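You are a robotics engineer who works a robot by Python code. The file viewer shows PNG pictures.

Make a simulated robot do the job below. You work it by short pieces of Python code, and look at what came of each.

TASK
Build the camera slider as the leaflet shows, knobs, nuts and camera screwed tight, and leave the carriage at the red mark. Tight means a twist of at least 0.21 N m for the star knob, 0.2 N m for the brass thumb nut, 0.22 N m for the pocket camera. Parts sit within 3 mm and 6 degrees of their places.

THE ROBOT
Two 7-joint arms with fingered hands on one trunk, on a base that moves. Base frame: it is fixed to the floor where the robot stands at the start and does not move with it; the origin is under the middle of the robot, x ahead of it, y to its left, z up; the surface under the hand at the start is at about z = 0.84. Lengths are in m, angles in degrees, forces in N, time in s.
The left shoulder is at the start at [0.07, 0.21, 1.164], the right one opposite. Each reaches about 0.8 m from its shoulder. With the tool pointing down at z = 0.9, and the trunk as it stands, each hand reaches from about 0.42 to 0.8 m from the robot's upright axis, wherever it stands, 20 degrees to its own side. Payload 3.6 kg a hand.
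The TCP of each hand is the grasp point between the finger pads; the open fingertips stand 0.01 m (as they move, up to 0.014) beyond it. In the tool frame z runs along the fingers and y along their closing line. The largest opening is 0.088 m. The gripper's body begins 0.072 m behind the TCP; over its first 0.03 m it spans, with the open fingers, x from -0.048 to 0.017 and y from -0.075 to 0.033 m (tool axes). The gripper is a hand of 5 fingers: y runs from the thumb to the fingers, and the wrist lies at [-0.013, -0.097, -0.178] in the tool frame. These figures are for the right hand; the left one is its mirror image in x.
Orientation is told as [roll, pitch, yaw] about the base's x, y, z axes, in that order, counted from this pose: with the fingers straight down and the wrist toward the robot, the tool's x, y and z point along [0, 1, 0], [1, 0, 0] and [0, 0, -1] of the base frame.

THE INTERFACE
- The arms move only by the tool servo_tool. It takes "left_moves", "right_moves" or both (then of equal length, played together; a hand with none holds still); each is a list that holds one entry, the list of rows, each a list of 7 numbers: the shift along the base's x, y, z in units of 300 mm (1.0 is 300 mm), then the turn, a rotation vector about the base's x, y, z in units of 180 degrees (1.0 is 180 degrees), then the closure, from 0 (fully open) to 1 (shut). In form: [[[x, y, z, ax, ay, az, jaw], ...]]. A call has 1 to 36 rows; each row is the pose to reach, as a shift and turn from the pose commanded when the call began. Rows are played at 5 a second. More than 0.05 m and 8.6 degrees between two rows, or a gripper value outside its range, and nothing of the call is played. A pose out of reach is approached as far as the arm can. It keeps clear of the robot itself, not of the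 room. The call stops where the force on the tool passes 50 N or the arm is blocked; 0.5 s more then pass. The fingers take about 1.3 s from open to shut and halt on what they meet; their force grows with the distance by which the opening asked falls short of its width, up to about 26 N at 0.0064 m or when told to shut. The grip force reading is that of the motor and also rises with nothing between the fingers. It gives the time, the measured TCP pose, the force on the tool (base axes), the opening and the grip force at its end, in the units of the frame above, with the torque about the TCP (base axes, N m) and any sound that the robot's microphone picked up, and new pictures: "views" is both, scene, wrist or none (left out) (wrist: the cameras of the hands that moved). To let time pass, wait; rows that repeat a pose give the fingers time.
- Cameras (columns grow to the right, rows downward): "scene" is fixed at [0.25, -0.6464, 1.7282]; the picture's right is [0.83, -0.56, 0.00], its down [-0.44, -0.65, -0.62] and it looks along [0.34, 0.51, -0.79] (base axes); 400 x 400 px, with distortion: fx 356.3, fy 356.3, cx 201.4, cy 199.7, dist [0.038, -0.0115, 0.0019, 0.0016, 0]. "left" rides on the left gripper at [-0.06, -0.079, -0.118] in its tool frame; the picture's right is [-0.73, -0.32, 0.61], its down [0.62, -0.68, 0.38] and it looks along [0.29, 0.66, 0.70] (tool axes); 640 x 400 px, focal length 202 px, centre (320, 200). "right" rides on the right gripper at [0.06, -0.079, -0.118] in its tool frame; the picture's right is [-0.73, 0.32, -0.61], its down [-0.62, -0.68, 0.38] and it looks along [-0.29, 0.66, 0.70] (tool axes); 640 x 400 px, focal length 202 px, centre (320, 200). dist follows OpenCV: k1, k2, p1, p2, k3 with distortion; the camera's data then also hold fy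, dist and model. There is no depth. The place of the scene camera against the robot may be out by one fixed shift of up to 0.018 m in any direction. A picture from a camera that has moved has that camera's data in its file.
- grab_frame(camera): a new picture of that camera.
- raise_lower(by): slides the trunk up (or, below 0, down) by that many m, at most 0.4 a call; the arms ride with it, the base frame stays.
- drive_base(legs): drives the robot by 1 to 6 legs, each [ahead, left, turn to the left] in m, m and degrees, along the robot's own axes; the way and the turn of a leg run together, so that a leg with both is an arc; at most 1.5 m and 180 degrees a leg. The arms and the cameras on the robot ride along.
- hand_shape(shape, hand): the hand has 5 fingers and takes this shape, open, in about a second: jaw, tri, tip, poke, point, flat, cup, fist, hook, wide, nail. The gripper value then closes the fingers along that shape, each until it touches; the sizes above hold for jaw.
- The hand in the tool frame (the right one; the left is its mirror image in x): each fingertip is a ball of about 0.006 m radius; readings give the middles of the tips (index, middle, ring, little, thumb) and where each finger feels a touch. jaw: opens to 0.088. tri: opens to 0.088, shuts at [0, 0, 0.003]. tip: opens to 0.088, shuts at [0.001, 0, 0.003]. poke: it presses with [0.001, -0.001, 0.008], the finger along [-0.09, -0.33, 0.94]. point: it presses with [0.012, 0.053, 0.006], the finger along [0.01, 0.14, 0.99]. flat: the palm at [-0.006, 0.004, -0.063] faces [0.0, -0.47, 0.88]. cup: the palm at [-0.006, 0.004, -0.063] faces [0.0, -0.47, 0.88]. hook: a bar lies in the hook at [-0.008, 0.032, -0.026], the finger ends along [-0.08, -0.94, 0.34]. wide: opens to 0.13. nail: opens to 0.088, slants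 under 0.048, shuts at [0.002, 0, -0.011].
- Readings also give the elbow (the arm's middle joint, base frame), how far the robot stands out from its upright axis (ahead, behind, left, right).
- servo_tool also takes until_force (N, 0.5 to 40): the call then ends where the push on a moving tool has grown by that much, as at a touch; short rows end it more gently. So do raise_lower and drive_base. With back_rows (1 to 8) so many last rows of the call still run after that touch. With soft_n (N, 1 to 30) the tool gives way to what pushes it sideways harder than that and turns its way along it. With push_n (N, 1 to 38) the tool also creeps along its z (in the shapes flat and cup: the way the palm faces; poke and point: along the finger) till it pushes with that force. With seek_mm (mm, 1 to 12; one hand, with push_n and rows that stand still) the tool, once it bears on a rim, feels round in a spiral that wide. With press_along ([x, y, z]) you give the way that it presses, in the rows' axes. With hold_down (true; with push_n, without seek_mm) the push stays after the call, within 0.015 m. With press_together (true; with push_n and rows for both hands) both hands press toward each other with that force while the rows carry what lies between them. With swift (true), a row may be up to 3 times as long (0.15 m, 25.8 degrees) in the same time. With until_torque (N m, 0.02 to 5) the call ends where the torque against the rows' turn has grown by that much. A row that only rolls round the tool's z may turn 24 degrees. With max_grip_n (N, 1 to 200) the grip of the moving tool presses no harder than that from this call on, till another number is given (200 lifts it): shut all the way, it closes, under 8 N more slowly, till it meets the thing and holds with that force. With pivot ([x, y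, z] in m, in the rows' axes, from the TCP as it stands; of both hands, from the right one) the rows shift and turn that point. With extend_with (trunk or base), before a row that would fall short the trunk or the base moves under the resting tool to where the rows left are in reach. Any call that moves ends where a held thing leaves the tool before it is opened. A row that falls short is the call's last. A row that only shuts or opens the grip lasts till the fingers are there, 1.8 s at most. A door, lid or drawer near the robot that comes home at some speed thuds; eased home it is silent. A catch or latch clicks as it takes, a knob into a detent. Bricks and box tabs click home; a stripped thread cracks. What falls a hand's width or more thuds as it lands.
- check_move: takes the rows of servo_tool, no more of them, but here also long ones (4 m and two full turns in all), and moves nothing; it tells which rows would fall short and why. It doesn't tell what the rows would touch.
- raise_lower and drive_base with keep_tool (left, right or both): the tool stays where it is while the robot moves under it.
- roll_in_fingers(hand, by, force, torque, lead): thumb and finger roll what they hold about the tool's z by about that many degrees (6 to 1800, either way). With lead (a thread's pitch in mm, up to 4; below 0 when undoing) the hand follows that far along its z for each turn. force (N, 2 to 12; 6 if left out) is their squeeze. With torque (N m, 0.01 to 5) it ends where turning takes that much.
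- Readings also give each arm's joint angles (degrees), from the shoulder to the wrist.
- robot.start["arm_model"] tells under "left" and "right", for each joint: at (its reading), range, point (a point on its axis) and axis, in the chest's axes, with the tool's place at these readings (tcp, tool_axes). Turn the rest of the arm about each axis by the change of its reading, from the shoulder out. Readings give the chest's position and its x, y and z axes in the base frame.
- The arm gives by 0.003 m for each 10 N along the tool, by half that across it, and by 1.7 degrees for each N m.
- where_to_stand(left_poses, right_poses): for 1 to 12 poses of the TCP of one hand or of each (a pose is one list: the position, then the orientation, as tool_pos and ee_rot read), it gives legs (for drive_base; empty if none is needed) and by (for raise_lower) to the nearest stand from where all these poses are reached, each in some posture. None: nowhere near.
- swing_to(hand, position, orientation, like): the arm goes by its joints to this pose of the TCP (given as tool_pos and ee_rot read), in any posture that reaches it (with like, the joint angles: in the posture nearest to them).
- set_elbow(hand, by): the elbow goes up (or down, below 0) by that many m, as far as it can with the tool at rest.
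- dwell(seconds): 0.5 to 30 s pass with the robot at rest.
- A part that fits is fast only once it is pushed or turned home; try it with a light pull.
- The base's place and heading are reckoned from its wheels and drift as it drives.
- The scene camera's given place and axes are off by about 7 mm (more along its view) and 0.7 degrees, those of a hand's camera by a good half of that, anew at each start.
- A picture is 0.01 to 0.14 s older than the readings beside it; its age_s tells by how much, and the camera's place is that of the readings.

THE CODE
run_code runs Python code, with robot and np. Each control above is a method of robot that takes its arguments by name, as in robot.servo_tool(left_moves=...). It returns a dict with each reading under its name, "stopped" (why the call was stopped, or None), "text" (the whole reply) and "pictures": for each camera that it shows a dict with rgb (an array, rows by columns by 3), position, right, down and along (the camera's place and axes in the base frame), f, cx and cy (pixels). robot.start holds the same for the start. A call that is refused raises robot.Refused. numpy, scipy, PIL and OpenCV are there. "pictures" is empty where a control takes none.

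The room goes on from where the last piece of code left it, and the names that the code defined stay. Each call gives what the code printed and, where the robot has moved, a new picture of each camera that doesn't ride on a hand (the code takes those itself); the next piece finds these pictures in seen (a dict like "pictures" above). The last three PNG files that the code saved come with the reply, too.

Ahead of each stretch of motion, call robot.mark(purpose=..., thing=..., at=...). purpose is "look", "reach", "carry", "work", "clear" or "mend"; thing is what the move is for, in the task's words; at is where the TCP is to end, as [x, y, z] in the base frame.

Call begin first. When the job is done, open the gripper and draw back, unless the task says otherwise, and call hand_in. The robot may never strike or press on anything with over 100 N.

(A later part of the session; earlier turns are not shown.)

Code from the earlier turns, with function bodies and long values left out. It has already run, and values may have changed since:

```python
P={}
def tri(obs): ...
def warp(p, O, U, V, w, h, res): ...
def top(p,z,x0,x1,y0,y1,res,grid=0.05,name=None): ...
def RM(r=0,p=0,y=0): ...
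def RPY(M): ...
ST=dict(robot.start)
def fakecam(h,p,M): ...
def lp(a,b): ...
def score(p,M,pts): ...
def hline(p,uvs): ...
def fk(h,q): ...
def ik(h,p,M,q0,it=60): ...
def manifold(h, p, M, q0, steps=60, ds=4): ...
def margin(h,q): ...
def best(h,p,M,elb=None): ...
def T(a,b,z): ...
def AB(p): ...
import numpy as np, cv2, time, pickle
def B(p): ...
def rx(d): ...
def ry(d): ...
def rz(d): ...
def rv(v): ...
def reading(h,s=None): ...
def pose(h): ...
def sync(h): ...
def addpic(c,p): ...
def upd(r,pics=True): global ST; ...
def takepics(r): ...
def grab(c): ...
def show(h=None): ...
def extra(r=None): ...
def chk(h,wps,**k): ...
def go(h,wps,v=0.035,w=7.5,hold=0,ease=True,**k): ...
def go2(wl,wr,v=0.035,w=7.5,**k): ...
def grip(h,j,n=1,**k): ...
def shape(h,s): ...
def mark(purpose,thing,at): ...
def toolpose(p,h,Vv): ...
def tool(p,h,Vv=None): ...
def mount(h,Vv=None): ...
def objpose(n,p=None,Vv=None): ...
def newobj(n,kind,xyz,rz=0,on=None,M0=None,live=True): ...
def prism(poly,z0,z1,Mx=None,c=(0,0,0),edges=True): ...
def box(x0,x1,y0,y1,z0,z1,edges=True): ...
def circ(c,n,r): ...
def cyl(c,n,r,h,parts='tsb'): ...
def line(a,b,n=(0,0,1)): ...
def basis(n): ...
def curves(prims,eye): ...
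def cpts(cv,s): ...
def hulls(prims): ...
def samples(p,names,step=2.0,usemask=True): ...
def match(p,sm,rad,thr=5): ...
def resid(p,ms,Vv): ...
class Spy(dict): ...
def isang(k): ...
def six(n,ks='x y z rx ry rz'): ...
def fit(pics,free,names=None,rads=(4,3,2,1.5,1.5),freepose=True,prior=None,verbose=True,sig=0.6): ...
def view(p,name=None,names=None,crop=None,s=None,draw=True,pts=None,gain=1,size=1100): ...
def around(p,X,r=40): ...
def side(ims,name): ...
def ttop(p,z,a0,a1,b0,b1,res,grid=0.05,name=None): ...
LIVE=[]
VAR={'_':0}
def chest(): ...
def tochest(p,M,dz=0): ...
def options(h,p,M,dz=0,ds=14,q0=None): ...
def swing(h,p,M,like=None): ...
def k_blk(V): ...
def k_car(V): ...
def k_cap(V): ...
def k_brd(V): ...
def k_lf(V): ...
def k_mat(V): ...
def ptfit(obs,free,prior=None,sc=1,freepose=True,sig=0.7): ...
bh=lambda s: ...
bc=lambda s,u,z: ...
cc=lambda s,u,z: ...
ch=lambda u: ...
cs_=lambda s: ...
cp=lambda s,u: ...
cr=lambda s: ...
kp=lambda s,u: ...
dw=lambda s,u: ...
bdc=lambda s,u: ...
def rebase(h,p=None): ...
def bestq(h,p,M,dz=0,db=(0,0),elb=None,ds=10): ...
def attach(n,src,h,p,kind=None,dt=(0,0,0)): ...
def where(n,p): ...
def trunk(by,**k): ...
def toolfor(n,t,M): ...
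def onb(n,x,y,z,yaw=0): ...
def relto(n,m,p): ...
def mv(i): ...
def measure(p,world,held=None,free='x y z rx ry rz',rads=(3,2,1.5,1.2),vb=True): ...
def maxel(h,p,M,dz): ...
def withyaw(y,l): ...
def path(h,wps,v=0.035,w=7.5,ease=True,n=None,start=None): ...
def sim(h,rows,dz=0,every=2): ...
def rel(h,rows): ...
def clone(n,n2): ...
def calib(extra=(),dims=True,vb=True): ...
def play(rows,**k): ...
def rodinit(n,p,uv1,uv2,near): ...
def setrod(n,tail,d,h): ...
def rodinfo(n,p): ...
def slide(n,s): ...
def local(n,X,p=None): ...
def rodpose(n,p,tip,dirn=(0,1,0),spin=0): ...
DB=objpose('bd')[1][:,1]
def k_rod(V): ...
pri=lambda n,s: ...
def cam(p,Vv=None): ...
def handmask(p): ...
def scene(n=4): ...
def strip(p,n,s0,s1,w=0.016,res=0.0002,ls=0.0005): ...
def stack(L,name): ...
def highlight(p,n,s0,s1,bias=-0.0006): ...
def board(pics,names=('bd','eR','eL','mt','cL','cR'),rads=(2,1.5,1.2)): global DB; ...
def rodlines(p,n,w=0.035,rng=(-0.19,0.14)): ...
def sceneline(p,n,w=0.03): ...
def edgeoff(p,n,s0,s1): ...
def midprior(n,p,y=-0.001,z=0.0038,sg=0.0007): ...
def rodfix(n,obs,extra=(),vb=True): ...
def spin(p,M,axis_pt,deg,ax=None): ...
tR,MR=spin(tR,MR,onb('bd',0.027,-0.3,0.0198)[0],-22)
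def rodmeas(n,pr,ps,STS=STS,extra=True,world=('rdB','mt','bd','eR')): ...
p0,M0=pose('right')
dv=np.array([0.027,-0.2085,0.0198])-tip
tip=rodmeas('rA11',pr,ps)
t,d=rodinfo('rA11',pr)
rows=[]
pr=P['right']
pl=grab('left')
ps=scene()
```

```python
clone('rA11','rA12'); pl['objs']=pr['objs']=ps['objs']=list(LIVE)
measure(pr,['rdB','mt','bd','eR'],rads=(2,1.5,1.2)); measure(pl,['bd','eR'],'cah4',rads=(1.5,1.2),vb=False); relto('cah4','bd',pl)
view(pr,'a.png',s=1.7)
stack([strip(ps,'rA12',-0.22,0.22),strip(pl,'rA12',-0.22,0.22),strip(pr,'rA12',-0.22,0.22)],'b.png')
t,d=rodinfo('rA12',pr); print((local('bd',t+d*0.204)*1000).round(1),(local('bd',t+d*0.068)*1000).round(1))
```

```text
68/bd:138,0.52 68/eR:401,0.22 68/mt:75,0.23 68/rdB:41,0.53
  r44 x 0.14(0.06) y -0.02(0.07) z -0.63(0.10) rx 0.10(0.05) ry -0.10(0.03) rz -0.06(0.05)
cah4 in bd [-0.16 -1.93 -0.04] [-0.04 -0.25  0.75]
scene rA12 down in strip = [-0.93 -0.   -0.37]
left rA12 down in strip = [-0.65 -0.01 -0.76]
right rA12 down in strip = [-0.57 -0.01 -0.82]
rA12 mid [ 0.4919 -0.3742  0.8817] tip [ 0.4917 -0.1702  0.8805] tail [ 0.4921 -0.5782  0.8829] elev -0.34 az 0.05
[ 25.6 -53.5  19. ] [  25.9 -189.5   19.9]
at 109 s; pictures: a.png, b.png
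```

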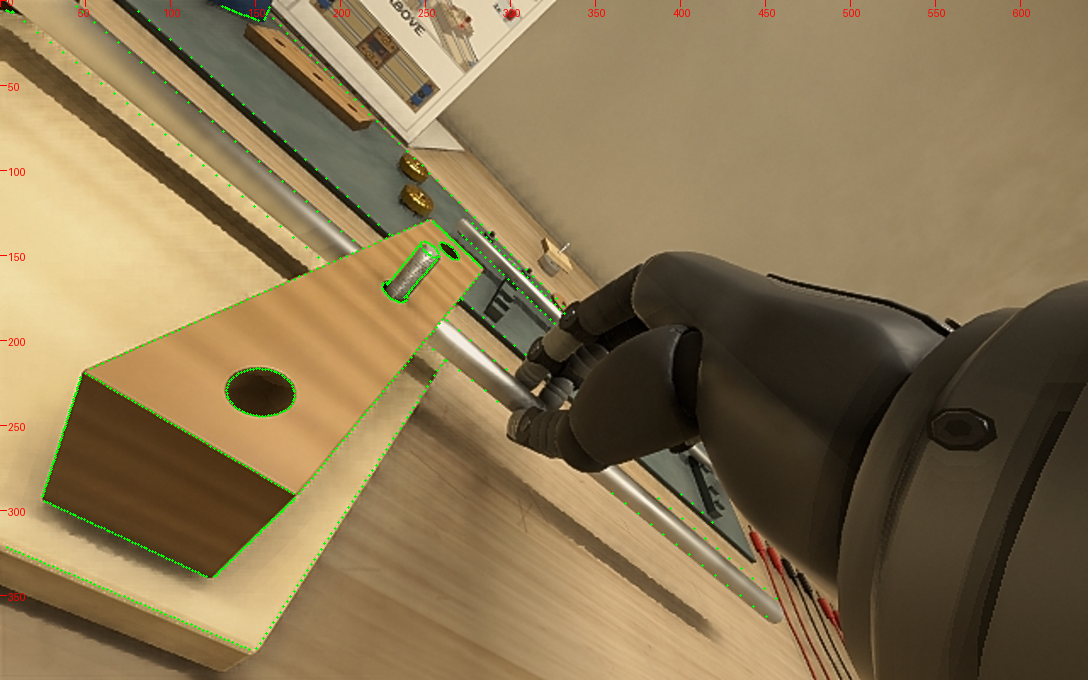

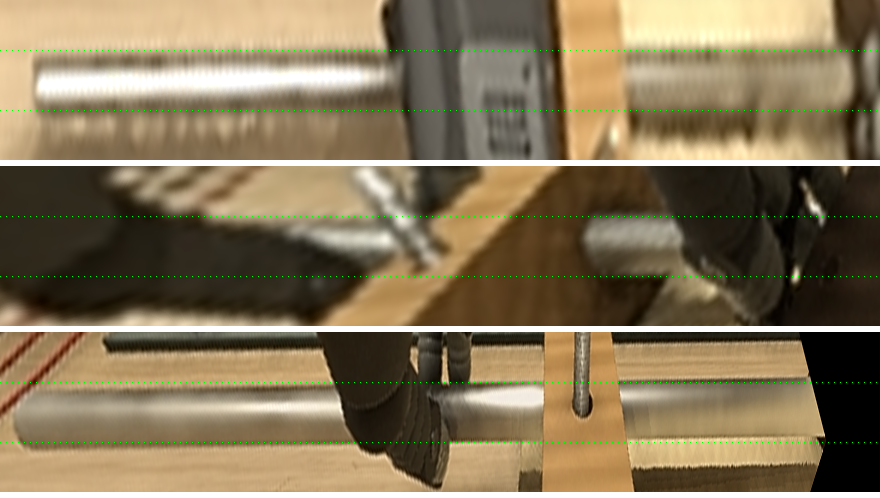

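```python
def holeprior(n,p,x,y=-0.19,z=0.0199,sg=0.0005):
    t,M=objpose(n,p); dd=onb('bd',x,y,z)[0]-t
    return [(e,dd@M[:,1],dd@e,sg) for e in(np.array([1.,0,0]),np.array([0,0,1.]))]
def rodin(n,pr,ps,x,segs=((-0.18,-0.08),(0.01,0.045),(0.10,0.15)),sts=((-0.19,-0.12),(-0.12,-0.05))):
    for k in range(3):
        eo=[edgeoff(pr,n,*s) for s in segs]
        rodfix(n,[e[0] for e in eo if abs(e[1]-0.012)<0.0008]+[highlight(ps,n,*s) for s in sts],midprior(n,pr)+holeprior(n,pr,x),vb=k==2)
    print('widths',[round(e[1]*1000,2) for e in eo]); t,d=rodinfo(n,pr); tip=local('bd',t+d*0.204); print('tip in board',(tip*1000).round(1)); return tip
tip=rodin('rA12',pr,ps,0.027)
t,M=objpose('cah4',pl); print('hole',(local('bd',t+M@[0.027,-0.045,0.018])*1000).round(1),(local('bd',t+M@[0.027,0.045,0.018])*1000).round(1))
stack([strip(ps,'rA12',-0.22,0.22),strip(pl,'rA12',-0.22,0.22),strip(pr,'rA12',-0.22,0.22)],'b.png')
```

```text
offs [0.0, 0.1, -0.0, -0.2] res [-0.3 -0.3  0.1  0.4  0.6  1.2 -0.9 -0.3] tip sd [0.5 0.8]
widths [11.9, 10.9, 11.95]
rA12 mid [ 0.4924 -0.3742  0.8812] tip [ 0.494  -0.1702  0.8805] tail [ 0.4909 -0.5782  0.8819] elev -0.21 az -0.44
tip in board [ 28.  -53.6  19. ]
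hole [ 27.3 -46.6  18.1] [26.2 43.4 18. ]
scene rA12 down in strip = [-0.93  0.01 -0.37]
left rA12 down in strip = [-0.64  0.   -0.77]
right rA12 down in strip = [-0.57  0.   -0.82]
at 109 s; pictures: b.png
```

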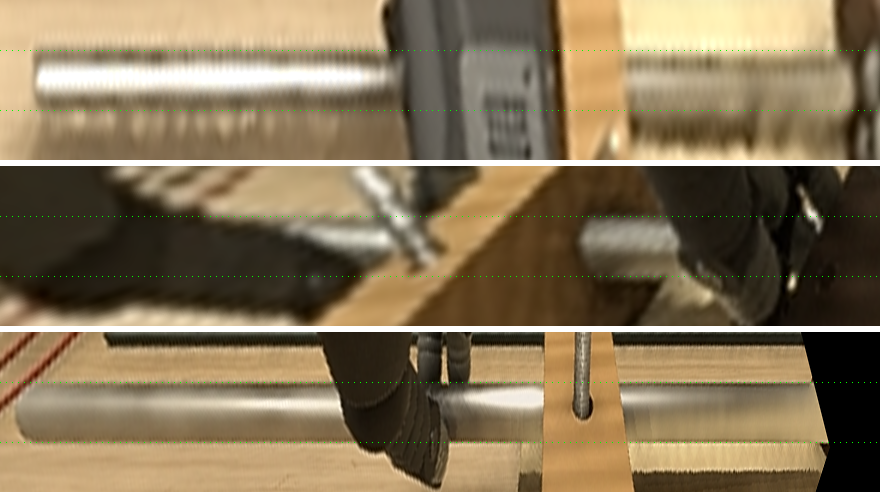

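```python
rebase('left',pl); rebase('right',pr)
tC2,MC2=toolfor('cah4',*onb('bd',0.0002,-0.0005,0.0014))
mark('carry','carriage',tC2)
go('left',[(tC2,MC2,0.42)],v=0.002,views='wrist',quiet=True)
pl=P['left']; clone('cah4','cah5'); pl['objs']=list(LIVE); measure(pl,['bd','eR'],'cah5',rads=(1.5,1.2),vb=False); dC,eC=relto('cah5','bd',pl)
p0,M0=pose('right')
if abs(dC[0])<0.0013 and 0<dC[2]<0.0028:
    rows=[(p0+DB*s,M0,1) for s in np.r_[0.003,0.005,0.007,0.009,0.012,0.016,0.021,0.026,0.031]]
    mark('work','rod',rows[-1][0])
    play({'right':rows},until_force=2.5,views='wrist')
    pr=P['right']; view(pr,'a.png',s=1.5)
```

```text
rebase left [-0.4  0.   0.5] [ 0.03  0.09 -0.04]
rebase right [-0.9  1.5  0.1] [-0.11  0.19  0.11]
cah5 in bd [ 0.72 -0.02  0.35] [ 0.01 -0.72 -0.26]
right t 113.0 rd [ 0.4918 -0.3419  0.8858] [ -1.7 -21.8   1.8] cmd [ 0.4913 -0.3429  0.8857] [ -1.5 -21.8   1.6] F [-0.1 -0.5 -0.6] T [ 0.01 -0.    0.03] w 0.0061 ff 8.3 q [43, 44, -94, 112, -20, -70, 98] elb [ 0.26 -0.61  1.13]
  > left_touch: [[-0.0067, 0.0469, -0.0079], [0.0083, 0.0457, 0.003], [0.023, 0.0463, 0.0012], -, [-0.001, -0.0433, -0.0075]] | right_touch: [[0.0079, 0.0045, 0.004], [-0.0069, 0.004, 0.0036], -, -, [0.0002, -0.0067, 0.0042]]
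at 113 s; pictures: scene, a.png
```

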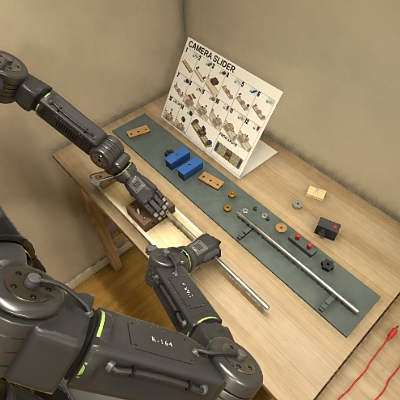

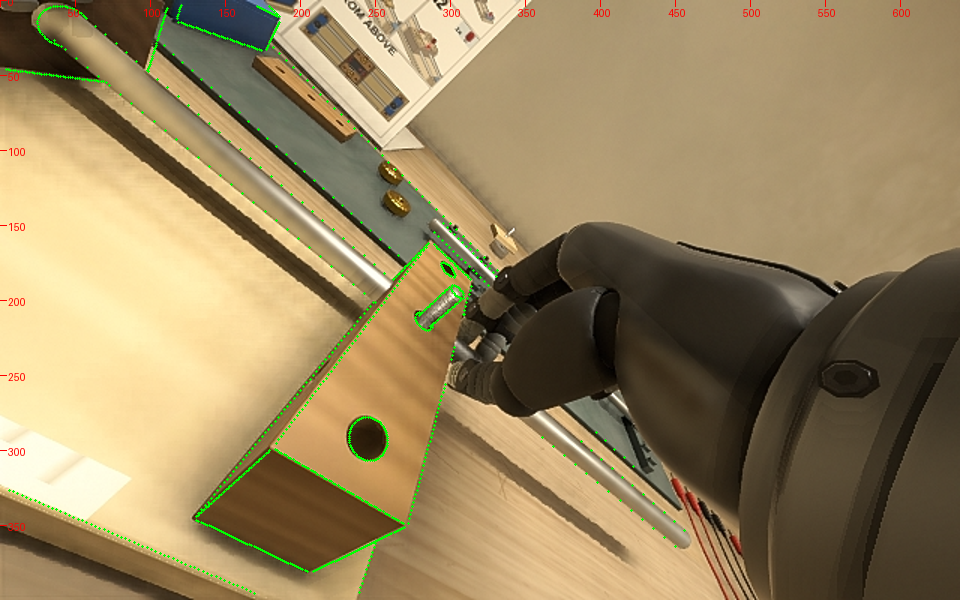

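```python
measure(pr,['rdB','mt','bd','eR'],rads=(2,1.5,1.2),vb=False); rebase('right',pr); rebase('left',pl)
p0,M0=pose('right'); MP=rv(DB*np.radians(-22))@RM(0,0,VAR['bd.rz'])
def pushpose(x,ytail,z=0.0196,M=None):
    M=MP if M is None else M
    return onb('bd',x,ytail,z)[0]-M@np.array([0.014,0.0062,0.0])
LIVE.remove('rA12'); newobj('rA','rod',(0.027,-0.226,0.0194),on='bd')
pb=pushpose(0.027,-0.438)
tC2,MC2=toolfor('cah5',*onb('bd',0.0,0.0,0.0022))
mark('reach','rod',pb)
grip('right',0.68,quiet=True)
pm=pb+MP@[0,0.0062,0]
go2([(tC2,MC2,0.42)],[(pm+DB*0.012,MP,0.68),(pm,MP,0.75),(pb,MP,0.98)],views='wrist')
pl,pr=P['left'],P['right']; clone('cah5','cah6'); pl['objs']=list(LIVE); measure(pl,['bd','eR'],'cah6',rads=(1.5,1.2),vb=False); dC,eC=relto('cah6','bd',pl)
def holes(n,p):
    t,M=objpose(n,p)
    for x in(0.027,-0.027): print('hole',[(local('bd',t+M@[x,y,0.018])*1000).round(1) for y in(-0.045,0.045)])
holes('cah6',pl); print(ST['right_fingertips'])
measure(pr,['rdB','mt','bd','eR'],rads=(2,1.5,1.2),vb=False)
view(pr,'a.png',crop=(200,120,400,300),s=4,gain=1.3)
```

```text
rebase right [ 1.1  0.7 -0.3] [-0.14 -0.02  0.14]
rebase left [ 0.2  0.3 -0.8] [-0.13  0.07 -0.02]
left t 117.3 rd [ 0.4669 -0.1184  0.8935] [ 16.9  -0.9 -91.5] cmd [ 0.4672 -0.1151  0.8925] [ 16.9  -0.9 -91.4] F [ 0.8  0.1 -2.1] T [ 0.01  0.01 -0.02] w 0.0839 ff 22.3 q [75, 45, -118, 104, 72, -16, -33] elb [0.31 0.2  1.23]
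right t 117.3 rd [ 0.4869 -0.5693  0.8807] [  0.  -22.2  -0.1] cmd [ 0.4869 -0.5687  0.8787] [  0.  -22.   -0.1] F [ 0.8 -1.3  0.5] T [ 0.03 -0.02 -0.01] w 0.006 ff 5.5 q [38, 73, -90, 105, -36, -38, 120] elb [ 0.17 -0.71  1.22]
  > left_touch: [[-0.0067, 0.047, -0.0084], [0.0091, 0.0458, 0.0031], [0.0228, 0.0459, 0.0012], -, [-0.0013, -0.0436, -0.0084]]
cah6 in bd [ 0.08 -1.69  2.77] [ 0.18 -0.62 -0.16]
hole [array([ 26.8, -46.8,  20.9]), array([27. , 43.2, 21.2])]
hole [array([-27.2, -46.7,  20.3]), array([-27. ,  43.3,  20.6])]
[[0.0065, 0.0073, 0.0032], [-0.0064, 0.0072, 0.0024], [-0.0209, -0.0063, -0.047], [-0.0313, -0.0068, -0.0525], [-0.0002, -0.0066, 0.002]]
at 117 s; pictures: scene, a.png
```

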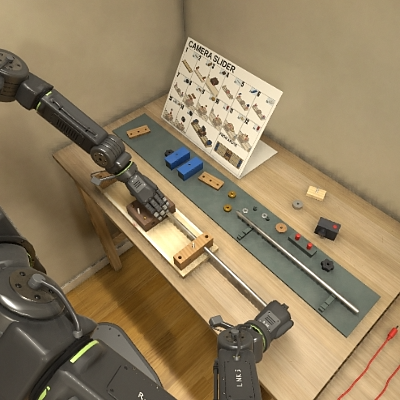

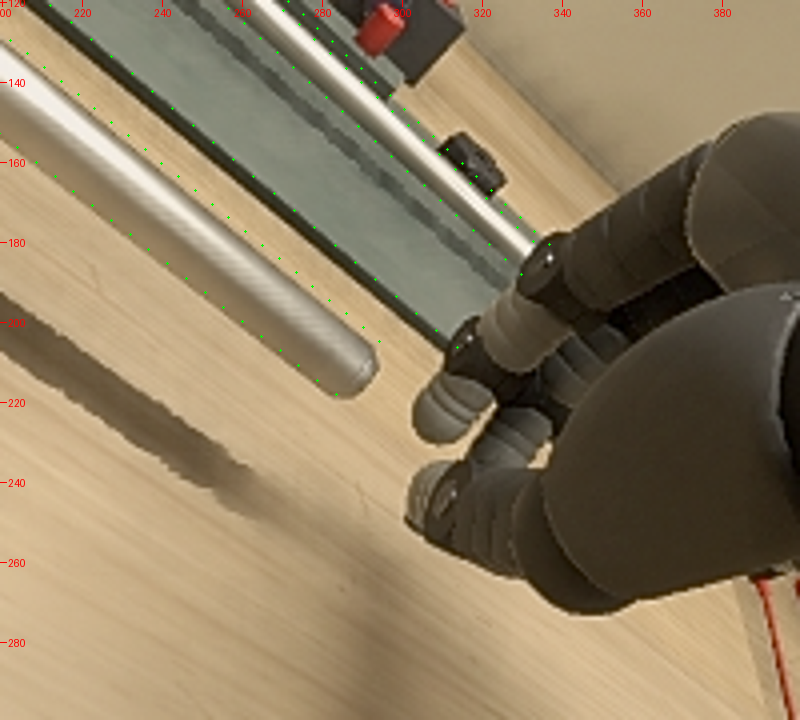

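```python
rebase('right',pr); rebase('left',pl)
def pushpose(x,ytail,z=0.0194,M=None):
    M=MP if M is None else M
    return onb('bd',x,ytail,z)[0]-M@np.array([0.0125,0.0074,0.0])
ys=np.r_[-0.434,-0.430,-0.425,np.linspace(-0.415,-0.243,18)]
rows=[(pushpose(0.027,y,np.interp(y,[-0.43,-0.25],[0.018,0.0192])),MP,0.98) for y in ys]
mark('work','rod',rows[-1][0])
play({'right':rows},until_force=3,views='wrist')
pr=P['right']; pl=grab('left'); clone('cah6','cah7'); pl['objs']=list(LIVE); measure(pl,['bd','eR'],'cah7',rads=(1.5,1.2),vb=False); relto('cah7','bd',pl); holes('cah7',pl)
VAR['rA.y']=-0.243+0.204
side([view(pr,crop=(150,100,400,300),s=2.8,gain=1.3),view(pl,crop=(260,180,520,400),s=2.6)],'a.png')
```

```text
rebase right [ 0.7 -0.1  1.7] [ 0.09 -0.2  -0.08]
rebase left [-0.3 -1.8  0.7] [ 0.11 -0.09 -0.13]
right t 125.8 rd [ 0.4842 -0.3729  0.8772] [ -0.4 -21.8   0. ] cmd [ 0.486  -0.3722  0.8778] [  0.  -22.   -0.1] F [-0.9 -0.5  0.2] T [-0.02 -0.05 -0.02] w 0.0027 ff 0.0 q [42, 48, -94, 112, -22, -67, 102] elb [ 0.24 -0.63  1.14]
  > left_touch: [[-0.0061, 0.0467, -0.0083], [0.0089, 0.0465, 0.0024], [0.0219, 0.0459, 0.0008], -, [-0.0006, -0.0445, -0.0074]]
cah7 in bd [-1.2  -0.43  2.64] [-0.12  1.16  0.03]
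hole [array([ 26.2, -45.4,  20.2]), array([26.1, 44.6, 20. ])]
hole [array([-27.8, -45.4,  21.3]), array([-27.9,  44.6,  21.1])]
at 126 s; pictures: scene, a.png
```

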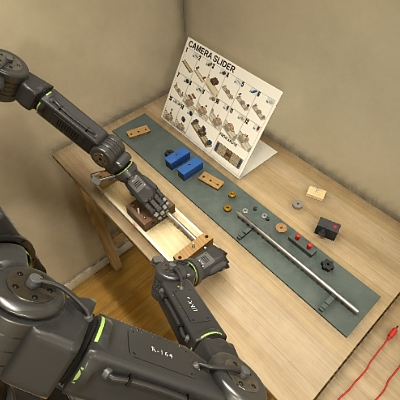

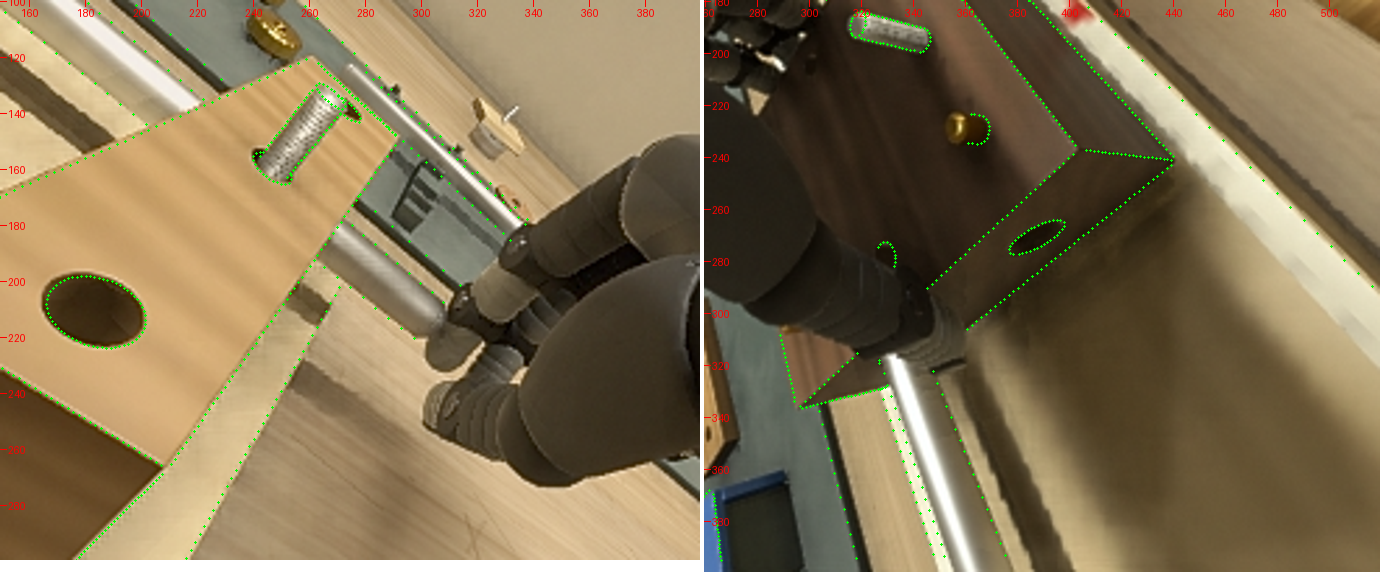

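```python
measure(pr,['rdB','mt','bd','eR'],rads=(2,1.5,1.2),vb=False); rebase('right',pr)
ys=np.r_[-0.240,-0.237,-0.234,-0.231,-0.228,-0.224,-0.219,-0.214,-0.210,-0.207,-0.205,-0.2035]
rows=[(pushpose(0.027,y),MP,0.98) for y in ys]
mark('work','rod',rows[-1][0])
play({'right':rows},until_force=3,views='wrist')
pr=P['right']; measure(pr,['rdB','mt','bd','eR'],rads=(2,1.5,1.2),vb=False); T0,M0=tool(pr,'right'); print(local('bd',T0+M0@[0.0125,0.0074,0]))
view(pr,'a.png',crop=(150,100,400,300),s=2.8,gain=1.3)
```

```text
rebase right [-0.4 -0.6 -1.7] [-0.31  0.14 -0.15]
right t 129.0 rd [ 0.4835 -0.3352  0.8782] [  0.2 -22.1  -0.3] cmd [ 0.4835 -0.3352  0.8782] [  0.2 -22.1  -0.3] F [-0.5 -1.9 -0.6] T [ 0.07 -0.03 -0.04] w 0.0032 ff 0.0 q [42, 42, -94, 111, -22, -71, 101] elb [ 0.26 -0.61  1.12]
STOPPED: stopped in row 12 (right hand): the force on the tool changed by as much as was asked; the commanded pose now lies on the row's line, as far along as the tool got
  > left_touch: [[-0.0061, 0.0456, -0.0083], [0.0094, 0.0461, 0.003], [0.0224, 0.0469, 0.0009], -, [-0.0009, -0.0438, -0.0078]] | right_touch: [[0.0141, 0.0159, -0.0149], -, -, -, -] | stopped in row 12 (right hand): the force on the tool changed by as much as was asked; the commanded pose now lies on the row's line, as far along as the tool got
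[ 0.02528891 -0.20599509  0.01941863]
at 129 s; pictures: scene, a.png
```

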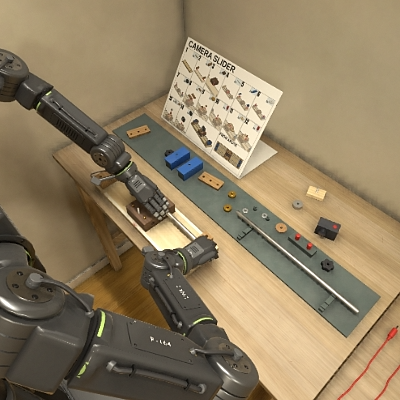

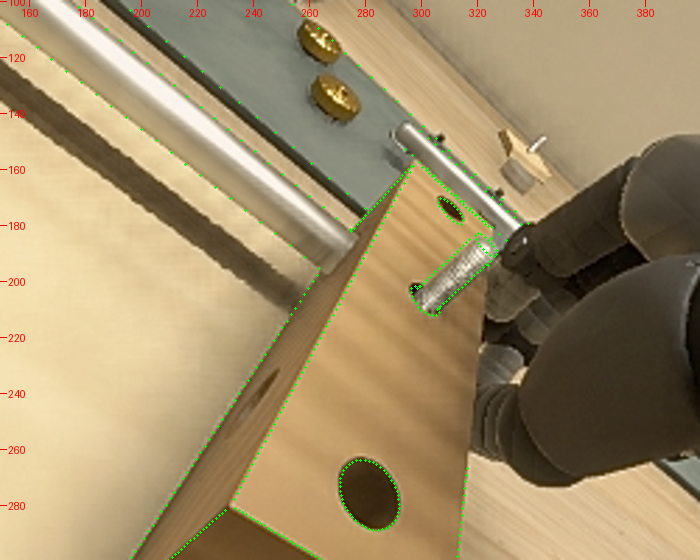

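```python
rebase('right',pr)
MP2=rx(13)@MP
def push2(x,ytail,z=0.0194,M=None):
    M=MP2 if M is None else M
    return onb('bd',x,ytail-0.006,z)[0]-M@np.array([0.0065,0.0073,0.003])
mark('work','rod',push2(0.0275,-0.204))
rows=path('right',[(push2(0.0275,-0.2075),MP2,0.98)],w=7)+[(push2(0.0275,y),MP2,0.98) for y in(-0.206,-0.205,-0.204,-0.2035)]
play({'right':rows},until_force=3,views='wrist')
pr=P['right']; measure(pr,['rdB','mt','bd','eR'],rads=(2,1.5,1.2),vb=False); T0,M0=tool(pr,'right'); print(local('bd',T0+M0@[0.0065,0.0073,0.003])+[0,0.006,0])
view(pr,'a.png',crop=(150,100,400,300),s=2.8,gain=1.3)
```

```text
rebase right [ 0.8  0.1 -0.2] [ 0.17 -0.08  0.08]
right t 131.0 rd [ 0.4847 -0.3328  0.8817] [ 13.5 -21.4  -4.9] cmd [ 0.4855 -0.3325  0.8794] [ 14.  -21.4  -5.2] F [-0.6 -1.3  0. ] T [ 0.02 -0.   -0.01] w 0.0034 ff 0.0 q [39, 46, -91, 111, -25, -61, 112] elb [ 0.24 -0.62  1.13]
  > left_touch: [[-0.0055, 0.0468, -0.0078], [0.0082, 0.0456, 0.0029], [0.022, 0.046, 0.0006], -, [-0.0008, -0.0443, -0.0077]] | right_touch: [[0.0121, 0.0088, -0.0011], -, -, -, -]
[ 0.02760736 -0.20353149  0.01986329]
at 131 s; pictures: scene, a.png
```

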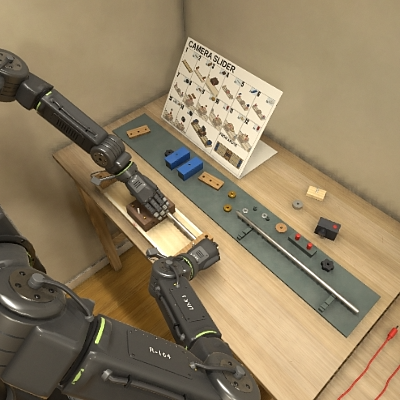

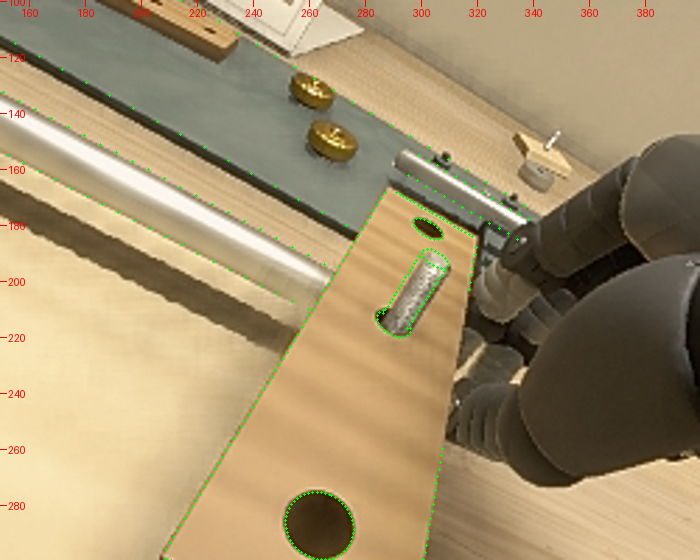

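```python
VAR['rA.y']=0.0
rebase('right',pr); p0,M0=pose('right')
MG=ry(-12)@RM(0,0,0.1); tB=np.array([VAR['rdB.x'],-0.489,VAR['rdB.z']])
wr=[(p0+[0.005,-0.03,0.015],M0,0.9),(tB+[-0.02,0.005,0.062],MG,0.68)]
mark('reach','rod',tB)
go('right',wr,views='wrist')
pr=P['right']; ps=scene(); measure(pr,['rdB','mt'],rads=(2,1.5,1.2),vb=False)
stack([strip(ps,'rdB',-0.22,0.22),strip(pr,'rdB',-0.22,0.22)],'a.png')
view(pr,'b.png',s=1.7)
```

```text
rebase right [ 0.1 -0.   0.5] [-0.27 -0.13  0.08]
right t 133.1 rd [ 0.6327 -0.4835  0.9264] [  0.2 -11.8   0. ] cmd [ 0.6342 -0.484   0.9247] [ -0.  -12.    0.1] F [-0.7  0.3  0.2] T [-0.01 -0.01  0.  ] w 0.0273 ff 0.1 q [67, 51, -98, 88, 19, -37, 80] elb [ 0.29 -0.65  1.22]
  > left_touch: [[-0.0063, 0.0467, -0.0076], [0.0088, 0.0458, 0.0031], [0.0217, 0.046, 0.0017], -, [-0.0009, -0.0432, -0.0076]]
scene rdB down in strip = [-0.86 -0.   -0.5 ]
right rdB down in strip = [-0.8 -0.  -0.6]
at 133 s; pictures: scene, a.png, b.png
```

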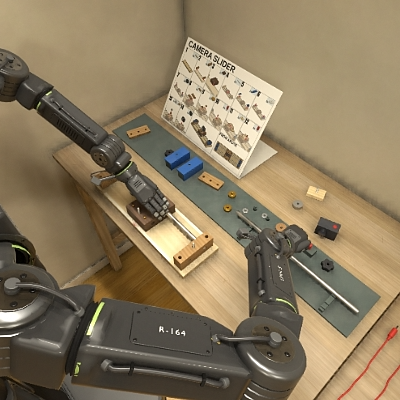

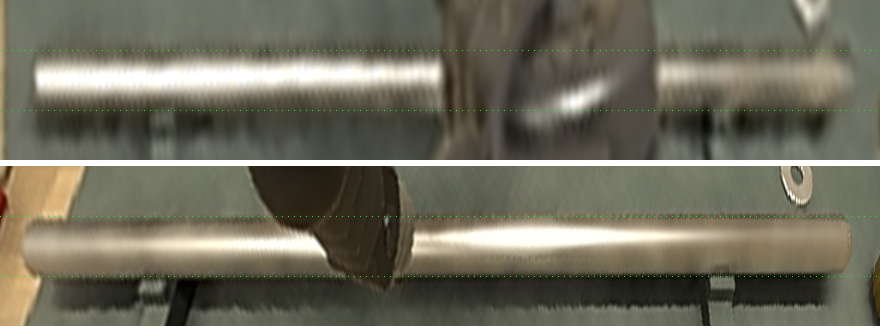

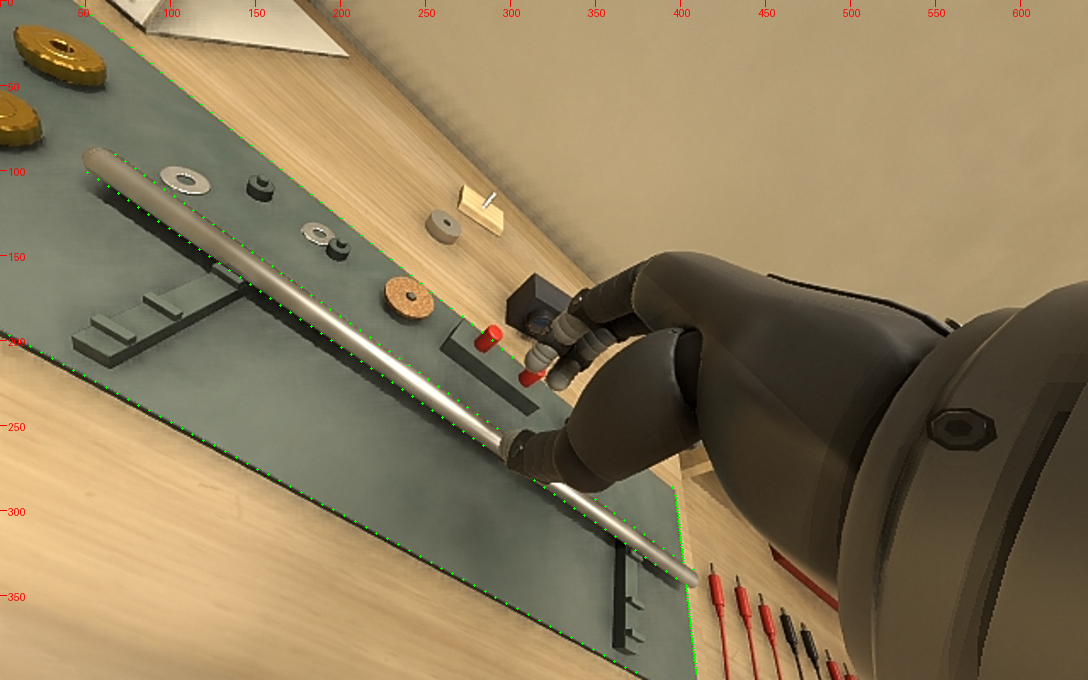

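```python
rebase('right',pr); tB=np.array([VAR['rdB.x'],-0.4895,VAR['rdB.z']]); tG=tB-MG@[0,-0.0005,0.0025]
mark('reach','rod',tG)
go('right',[(tG+MG@[0,0,-0.02],MG,0.70),(tG,MG,0.70)],v=0.018,views='wrist',quiet=True)
pr=P['right']; measure(pr,['rdB','mt'],rads=(2,1.5,1.2),vb=False); rebase('right',pr); p0,_=pose('right'); print((MG.T@(p0-tG)*1000).round(1))
play({'right':[(tG,MG,0.70),(tG,MG,1.0)]},max_grip_n=8,views='wrist'); print(ST['right_fingertips'])
```

```text
rebase right [-0.3  1.4  1. ] [ 0.37  0.18 -0.05]
rebase right [ 1.7 -1.   0.7] [-0.02 -0.17 -0.06]
[-1.   1.8 -0.3]
right t 136.0 rd [ 0.6538 -0.49    0.8646] [ -0.5 -11.7   0.8] cmd [ 0.6541 -0.4895  0.8652] [ -0.  -12.    0.1] F [ 0.7 -0.6 -0.7] T [-0.03  0.03  0.01] w 0.0087 ff 8.3 q [60, 43, -96, 71, 14, -28, 82] elb [ 0.3  -0.61  1.18]
  > left_touch: [[-0.0068, 0.0475, -0.0083], [0.0096, 0.0466, 0.0035], [0.0222, 0.046, 0.001], -, [-0.0009, -0.0439, -0.0084]] | right_touch: [[0.0073, 0.0048, 0.0027], [-0.0071, 0.0041, 0.0034], -, -, [0.0001, -0.0071, 0.0018]]
[[0.0072, 0.0092, 0.0024], [-0.0062, 0.0087, 0.0026], [-0.0209, -0.0063, -0.047], [-0.0312, -0.0069, -0.0533], [0.0007, -0.0108, 0.002]]
at 136 s; pictures: scene
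```

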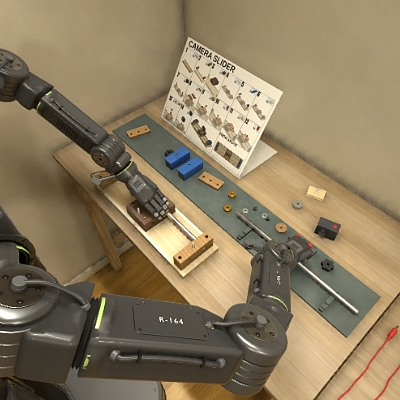

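```python
pr=P['right']; measure(pr,['mt'],rads=(2,1.5,1.2),vb=False); attach('rB1','rdB','right',pr); pr['objs']=list(LIVE)
VAR['rB1.y']=-0.001; VAR['rB1.z']=0.0027; rebase('right',pr); p0,M0=pose('right')
for sp in(0,-10,-18):
    a=[spin(*rodpose('rB1',pr,onb('bd',-0.027,y,0.0198)[0],DB),onb('bd',-0.027,-0.3,0.0198)[0],sp) for y in(-0.213,-0.1,-0.02,-0.008)]
    rows=[(p0+[0,0,0.04],M0,1)]+[(p,M,1) for p,M in a]
    print(sp,RPY(a[0][1]).round(1),robot.check_move(right_moves=rel('right',rows))['text'].split('\n')[0][:300],bestq('right',*a[-1])[:2])
```

```text
rebase right [ 0.1  0.5 -1.2] [-0.4   0.26  0.45]
0 [ -0.4 -11.7   0.5] every row is in reach (17, [-5, 26, -38, 119, -19, -64, 50])
-10 [ -0.5 -21.7   0.5] every row is in reach (27, [-12, 22, -35, 117, -33, -52, 54])
-18 [ -0.6 -29.7   0.5] every row is in reach (29, [-23, 7, -21, 115, -43, -32, 45])
at 136 s; pictures: scene
```

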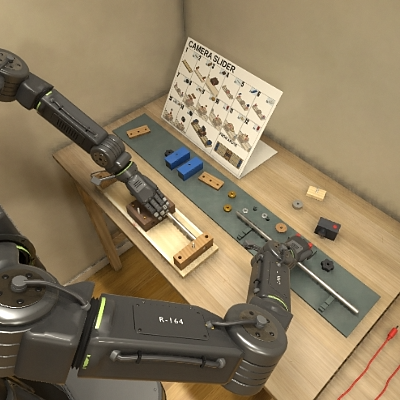

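```python
tR,MR=spin(*rodpose('rB1',pr,onb('bd',-0.027,-0.212,0.0198)[0],DB),onb('bd',-0.027,-0.3,0.0198)[0],-10)
mark('carry','rod',tR)
go('right',[(p0+[-0.003,-0.006,0.025],M0,1),(np.array([0.57,-0.545,0.90]),MR,1),(tR+[0.015,-0.006,0.003],MR,1),(tR,MR,1)],v=0.024,w=4,views='wrist')
pr=P['right']; ps=scene(); clone('rB1','rB2'); pr['objs']=ps['objs']=list(LIVE)
ps['masks']=[[(80,120),(130,150),(170,195),(168,222),(150,222),(135,195),(95,185),(80,160)],[(170,290),(250,280),(282,295),(280,400),(170,400)]]
board([ps],names=('bd','eR'))
tip=rodmeas('rB2',pr,ps)
stack([strip(ps,'rB2',-0.22,0.22),strip(pr,'rB2',-0.22,0.22)],'a.png')
side([view(ps,crop=(175,235,225,275),s=12,names=['eR','bd']),view(pr,crop=(0,0,130,90),s=4.5)],'b.png')
```

```text
right t 139.0 rd [ 0.4391 -0.5342  0.8824] [ -0.5 -21.5   0.3] cmd [ 0.4386 -0.5319  0.8841] [ -0.5 -21.7   0.5] F [-0.5  0.8 -0.2] T [0.   0.   0.02] w 0.0087 ff 7.8 q [29, 75, -86, 115, -37, -46, 116] elb [ 0.15 -0.71  1.22]
  > left_touch: [[-0.0061, 0.0474, -0.0085], [0.0091, 0.0464, 0.0034], [0.022, 0.0451, 0.0022], -, [-0.0012, -0.0445, -0.0072]] | right_touch: [[0.0078, 0.0045, 0.0025], [-0.0075, 0.0042, 0.004], -, -, [-0.0001, -0.0069, 0.0017]]
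board moved [-0.56  0.13  0.19] [0.4655, -0.1165, 0.1392]
line [20.0503 -0.0004 -0.02   57.    ]
offs [-0.1, -0.1, -0.1, 0.5, 0.1, 0.2, 0.4] res [ 0.7  0.6  0.4 -1.1 -0.2 -0.6 -0.9 -0.2 -3.6] tip sd [0.4 0.6]
widths [11.85, 11.95, 12.0]
rB2 mid [ 0.4393 -0.5349  0.8806] tip [ 0.4417 -0.331   0.886 ] tail [ 0.437  -0.7388  0.8752] elev 1.52 az -0.66
tip in board [ -24.4 -214.4   24.6]
scene rB2 down in strip = [-0.95  0.02 -0.31]
right rB2 down in strip = [-0.56  0.03 -0.83]
at 139 s; pictures: scene, a.png, b.png
```

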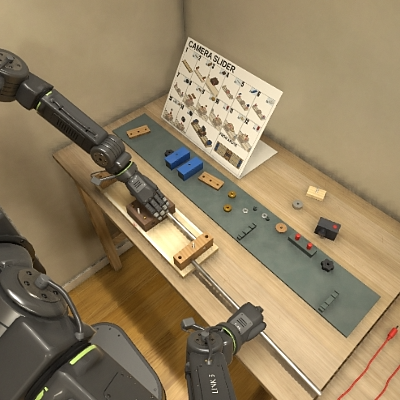

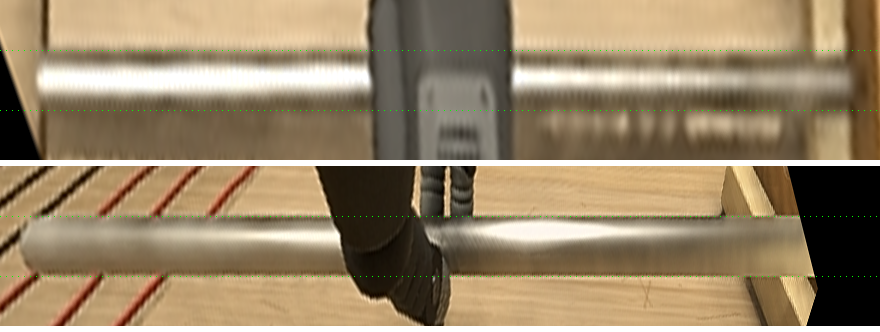

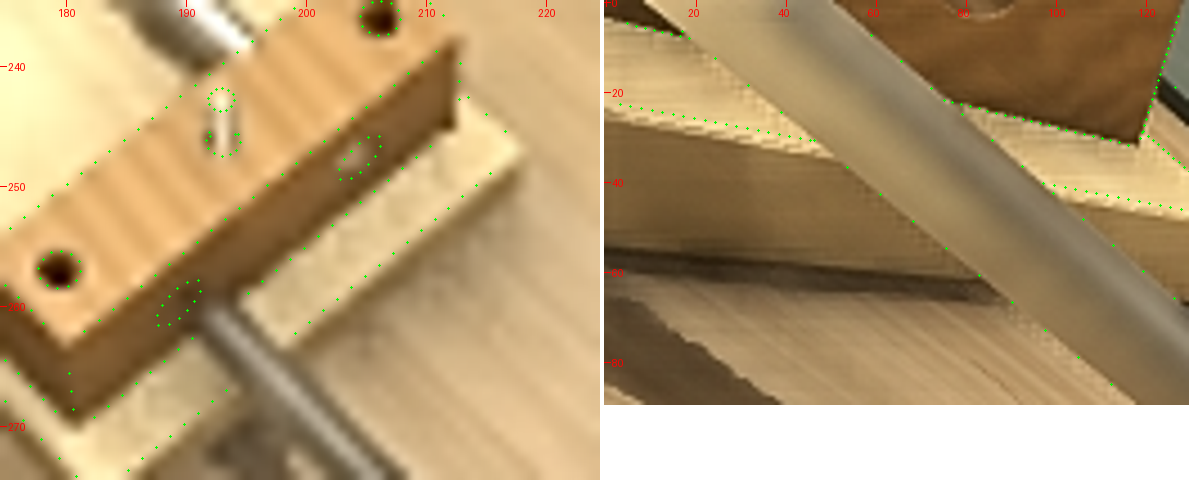

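```python
midprior.__defaults__=(-0.001,0.0022,0.0008)
tip=rodmeas('rB2',pr,ps); rebase('right',pr)
tR,MR=rodpose('rB2',pr,onb('bd',-0.027,-0.2085,0.0198)[0],DB)
go('right',[(tR,MR,1)],v=0.003,w=1,views='wrist',quiet=True)
pr=P['right']; ps=scene(); clone('rB2','rB3'); pr['objs']=ps['objs']=list(LIVE)
tip=rodmeas('rB3',pr,ps)
side([view(ps,crop=(175,235,225,275),s=12,names=['eR','bd']),view(pr,crop=(0,0,130,90),s=4.5)],'b.png')
```

```text
line [20.0147 -0.0001  0.     60.    ]
offs [-0.1, -0.1, -0.0, 0.3, -0.1, 0.1, 0.2] res [ 0.2  0.3  0.1 -0.7  0.3 -0.2 -0.5 -0.3 -1.6] tip sd [0.4 0.6]
widths [11.8, 12.0, 12.0]
rB2 mid [ 0.4391 -0.535   0.8808] tip [ 0.4415 -0.3311  0.8861] tail [ 0.4367 -0.7389  0.8756] elev 1.48 az -0.68
tip in board [ -24.6 -214.5   24.7]
rebase right [ 1.3 -2.3 -1.9] [ 0.08  0.17 -0.29]
line [19.7692  0.0001  0.     62.    ]
offs [-0.0, -0.0, -0.0, 0.3, -0.2, 0.0, 0.2] res [ 0.2  0.2  0.1 -0.7  0.4 -0.1 -0.4  0.  -1.1] tip sd [0.4 0.6]
widths [11.85, 12.05, 12.0]
rB3 mid [ 0.4379 -0.5273  0.8815] tip [ 0.4371 -0.3233  0.8823] tail [ 0.4387 -0.7313  0.8807] elev 0.23 az 0.23
tip in board [ -28.9 -206.7   20.9]
at 140 s; pictures: scene, b.png
```

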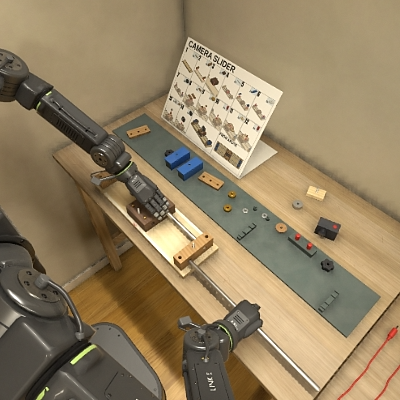

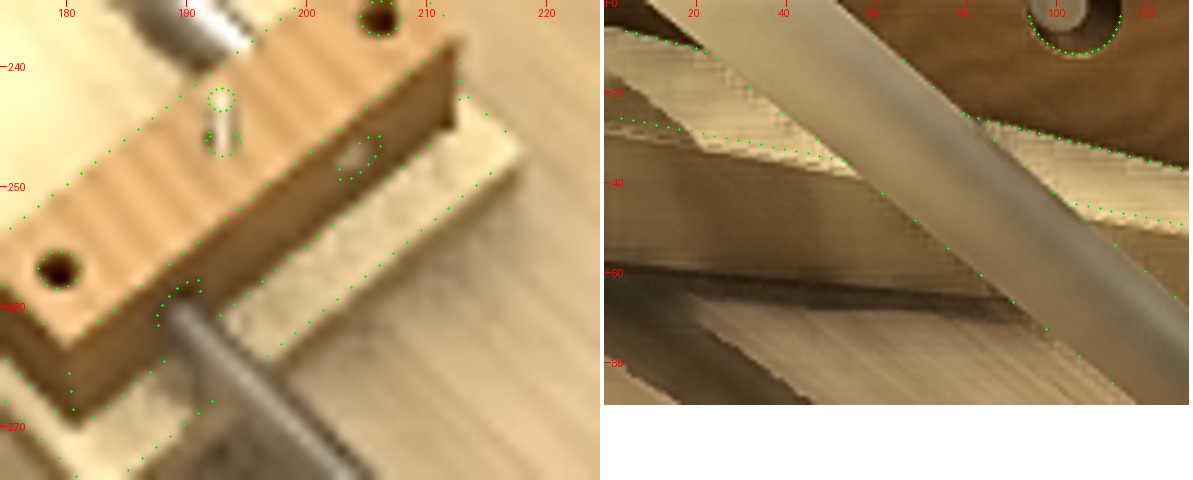

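```python
pA_=pr; view(pr,'b.png',crop=(85,0,125,25),s=20,draw=False,gain=1.5,pts=[onb('bd',0.027+0.0045*np.cos(a),y,0.0194+0.0045*np.sin(a))[0] for y in(-0.2045,) for a in np.arange(0,6.28,0.5)])
rebase('right',pr); t,d=rodinfo('rB3',pr)
rows=[]
for y in np.r_[-0.2075,-0.2075,-0.206,-0.204,-0.201,-0.198,-0.194,np.arange(-0.19,-0.054,0.009)]:
    f=np.clip((y+0.200)/0.06,0,1); dd=d*(1-f)+(DB+[0,0,0.003])*f; dd/=np.linalg.norm(dd)
    ztip=0.0199+(y+0.19)*dd[2]*(y>-0.19)
    rows.append((*rodpose('rB3',pr,onb('bd',-0.0268,y,ztip)[0],dd+1e-9),1))
mark('work','rod',rows[-1][0])
play({'right':rows},until_force=2.5,views='wrist')
pr=P['right']; pl=grab('left'); ps=scene()
clone('rB3','rB4'); clone('cah7','cah8'); pl['objs']=pr['objs']=ps['objs']=list(LIVE)
measure(pr,['mt','bd','eR'],rads=(2,1.5,1.2),vb=False); measure(pl,['bd','eR'],'cah8',rads=(1.5,1.2),vb=False); relto('cah8','bd',pl); holes('cah8',pl)
side([view(pl,crop=(240,60,400,220),s=4),view(pr,crop=(0,0,330,280),s=2.3)],'a.png')
```

```text
rebase right [-2.   1.8  0.6] [ 0.17 -0.33  0.06]
rB3 mid [ 0.4379 -0.5273  0.8815] tip [ 0.4371 -0.3233  0.8823] tail [ 0.4387 -0.7313  0.8807] elev 0.23 az 0.23
right t 141.6 rd [ 0.4405 -0.5257  0.8822] [ -1.9 -21.8   1.7] cmd [ 0.4405 -0.5257  0.8822] [ -1.9 -21.8   1.7] F [ 0.2 -0.8 -1. ] T [-0.   -0.03  0.01] w 0.0081 ff 8.1 q [29, 73, -86, 115, -36, -48, 113] elb [ 0.15 -0.71  1.21]
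STOPPED: stopped in row 6 (right hand): the force on the tool changed by as much as was asked; the commanded pose now lies on the row's line, as far along as the tool got
  > left_touch: [[-0.0063, 0.0463, -0.0085], [0.0085, 0.0451, 0.003], [0.022, 0.0466, 0.0021], -, [-0.0008, -0.0435, -0.0075]] | right_touch: [[0.0078, 0.0052, 0.0025], [-0.0068, 0.004, 0.0032], -, -, [-0.0004, -0.0072, 0.0023]] | stopped in row 6 (right hand): the force on the tool changed by as much as was asked; the commanded pose now lies on the row's line, as far along as the tool got
cah8 in bd [-0.67 -2.5   1.93] [-0.2   1.45 -0.12]
hole [array([ 26.7, -47.5,  19.4]), array([26.9, 42.5, 19.1])]
hole [array([-27.3, -47.4,  20.8]), array([-27.1,  42.6,  20.5])]
at 142 s; pictures: scene, b.png, a.png
```

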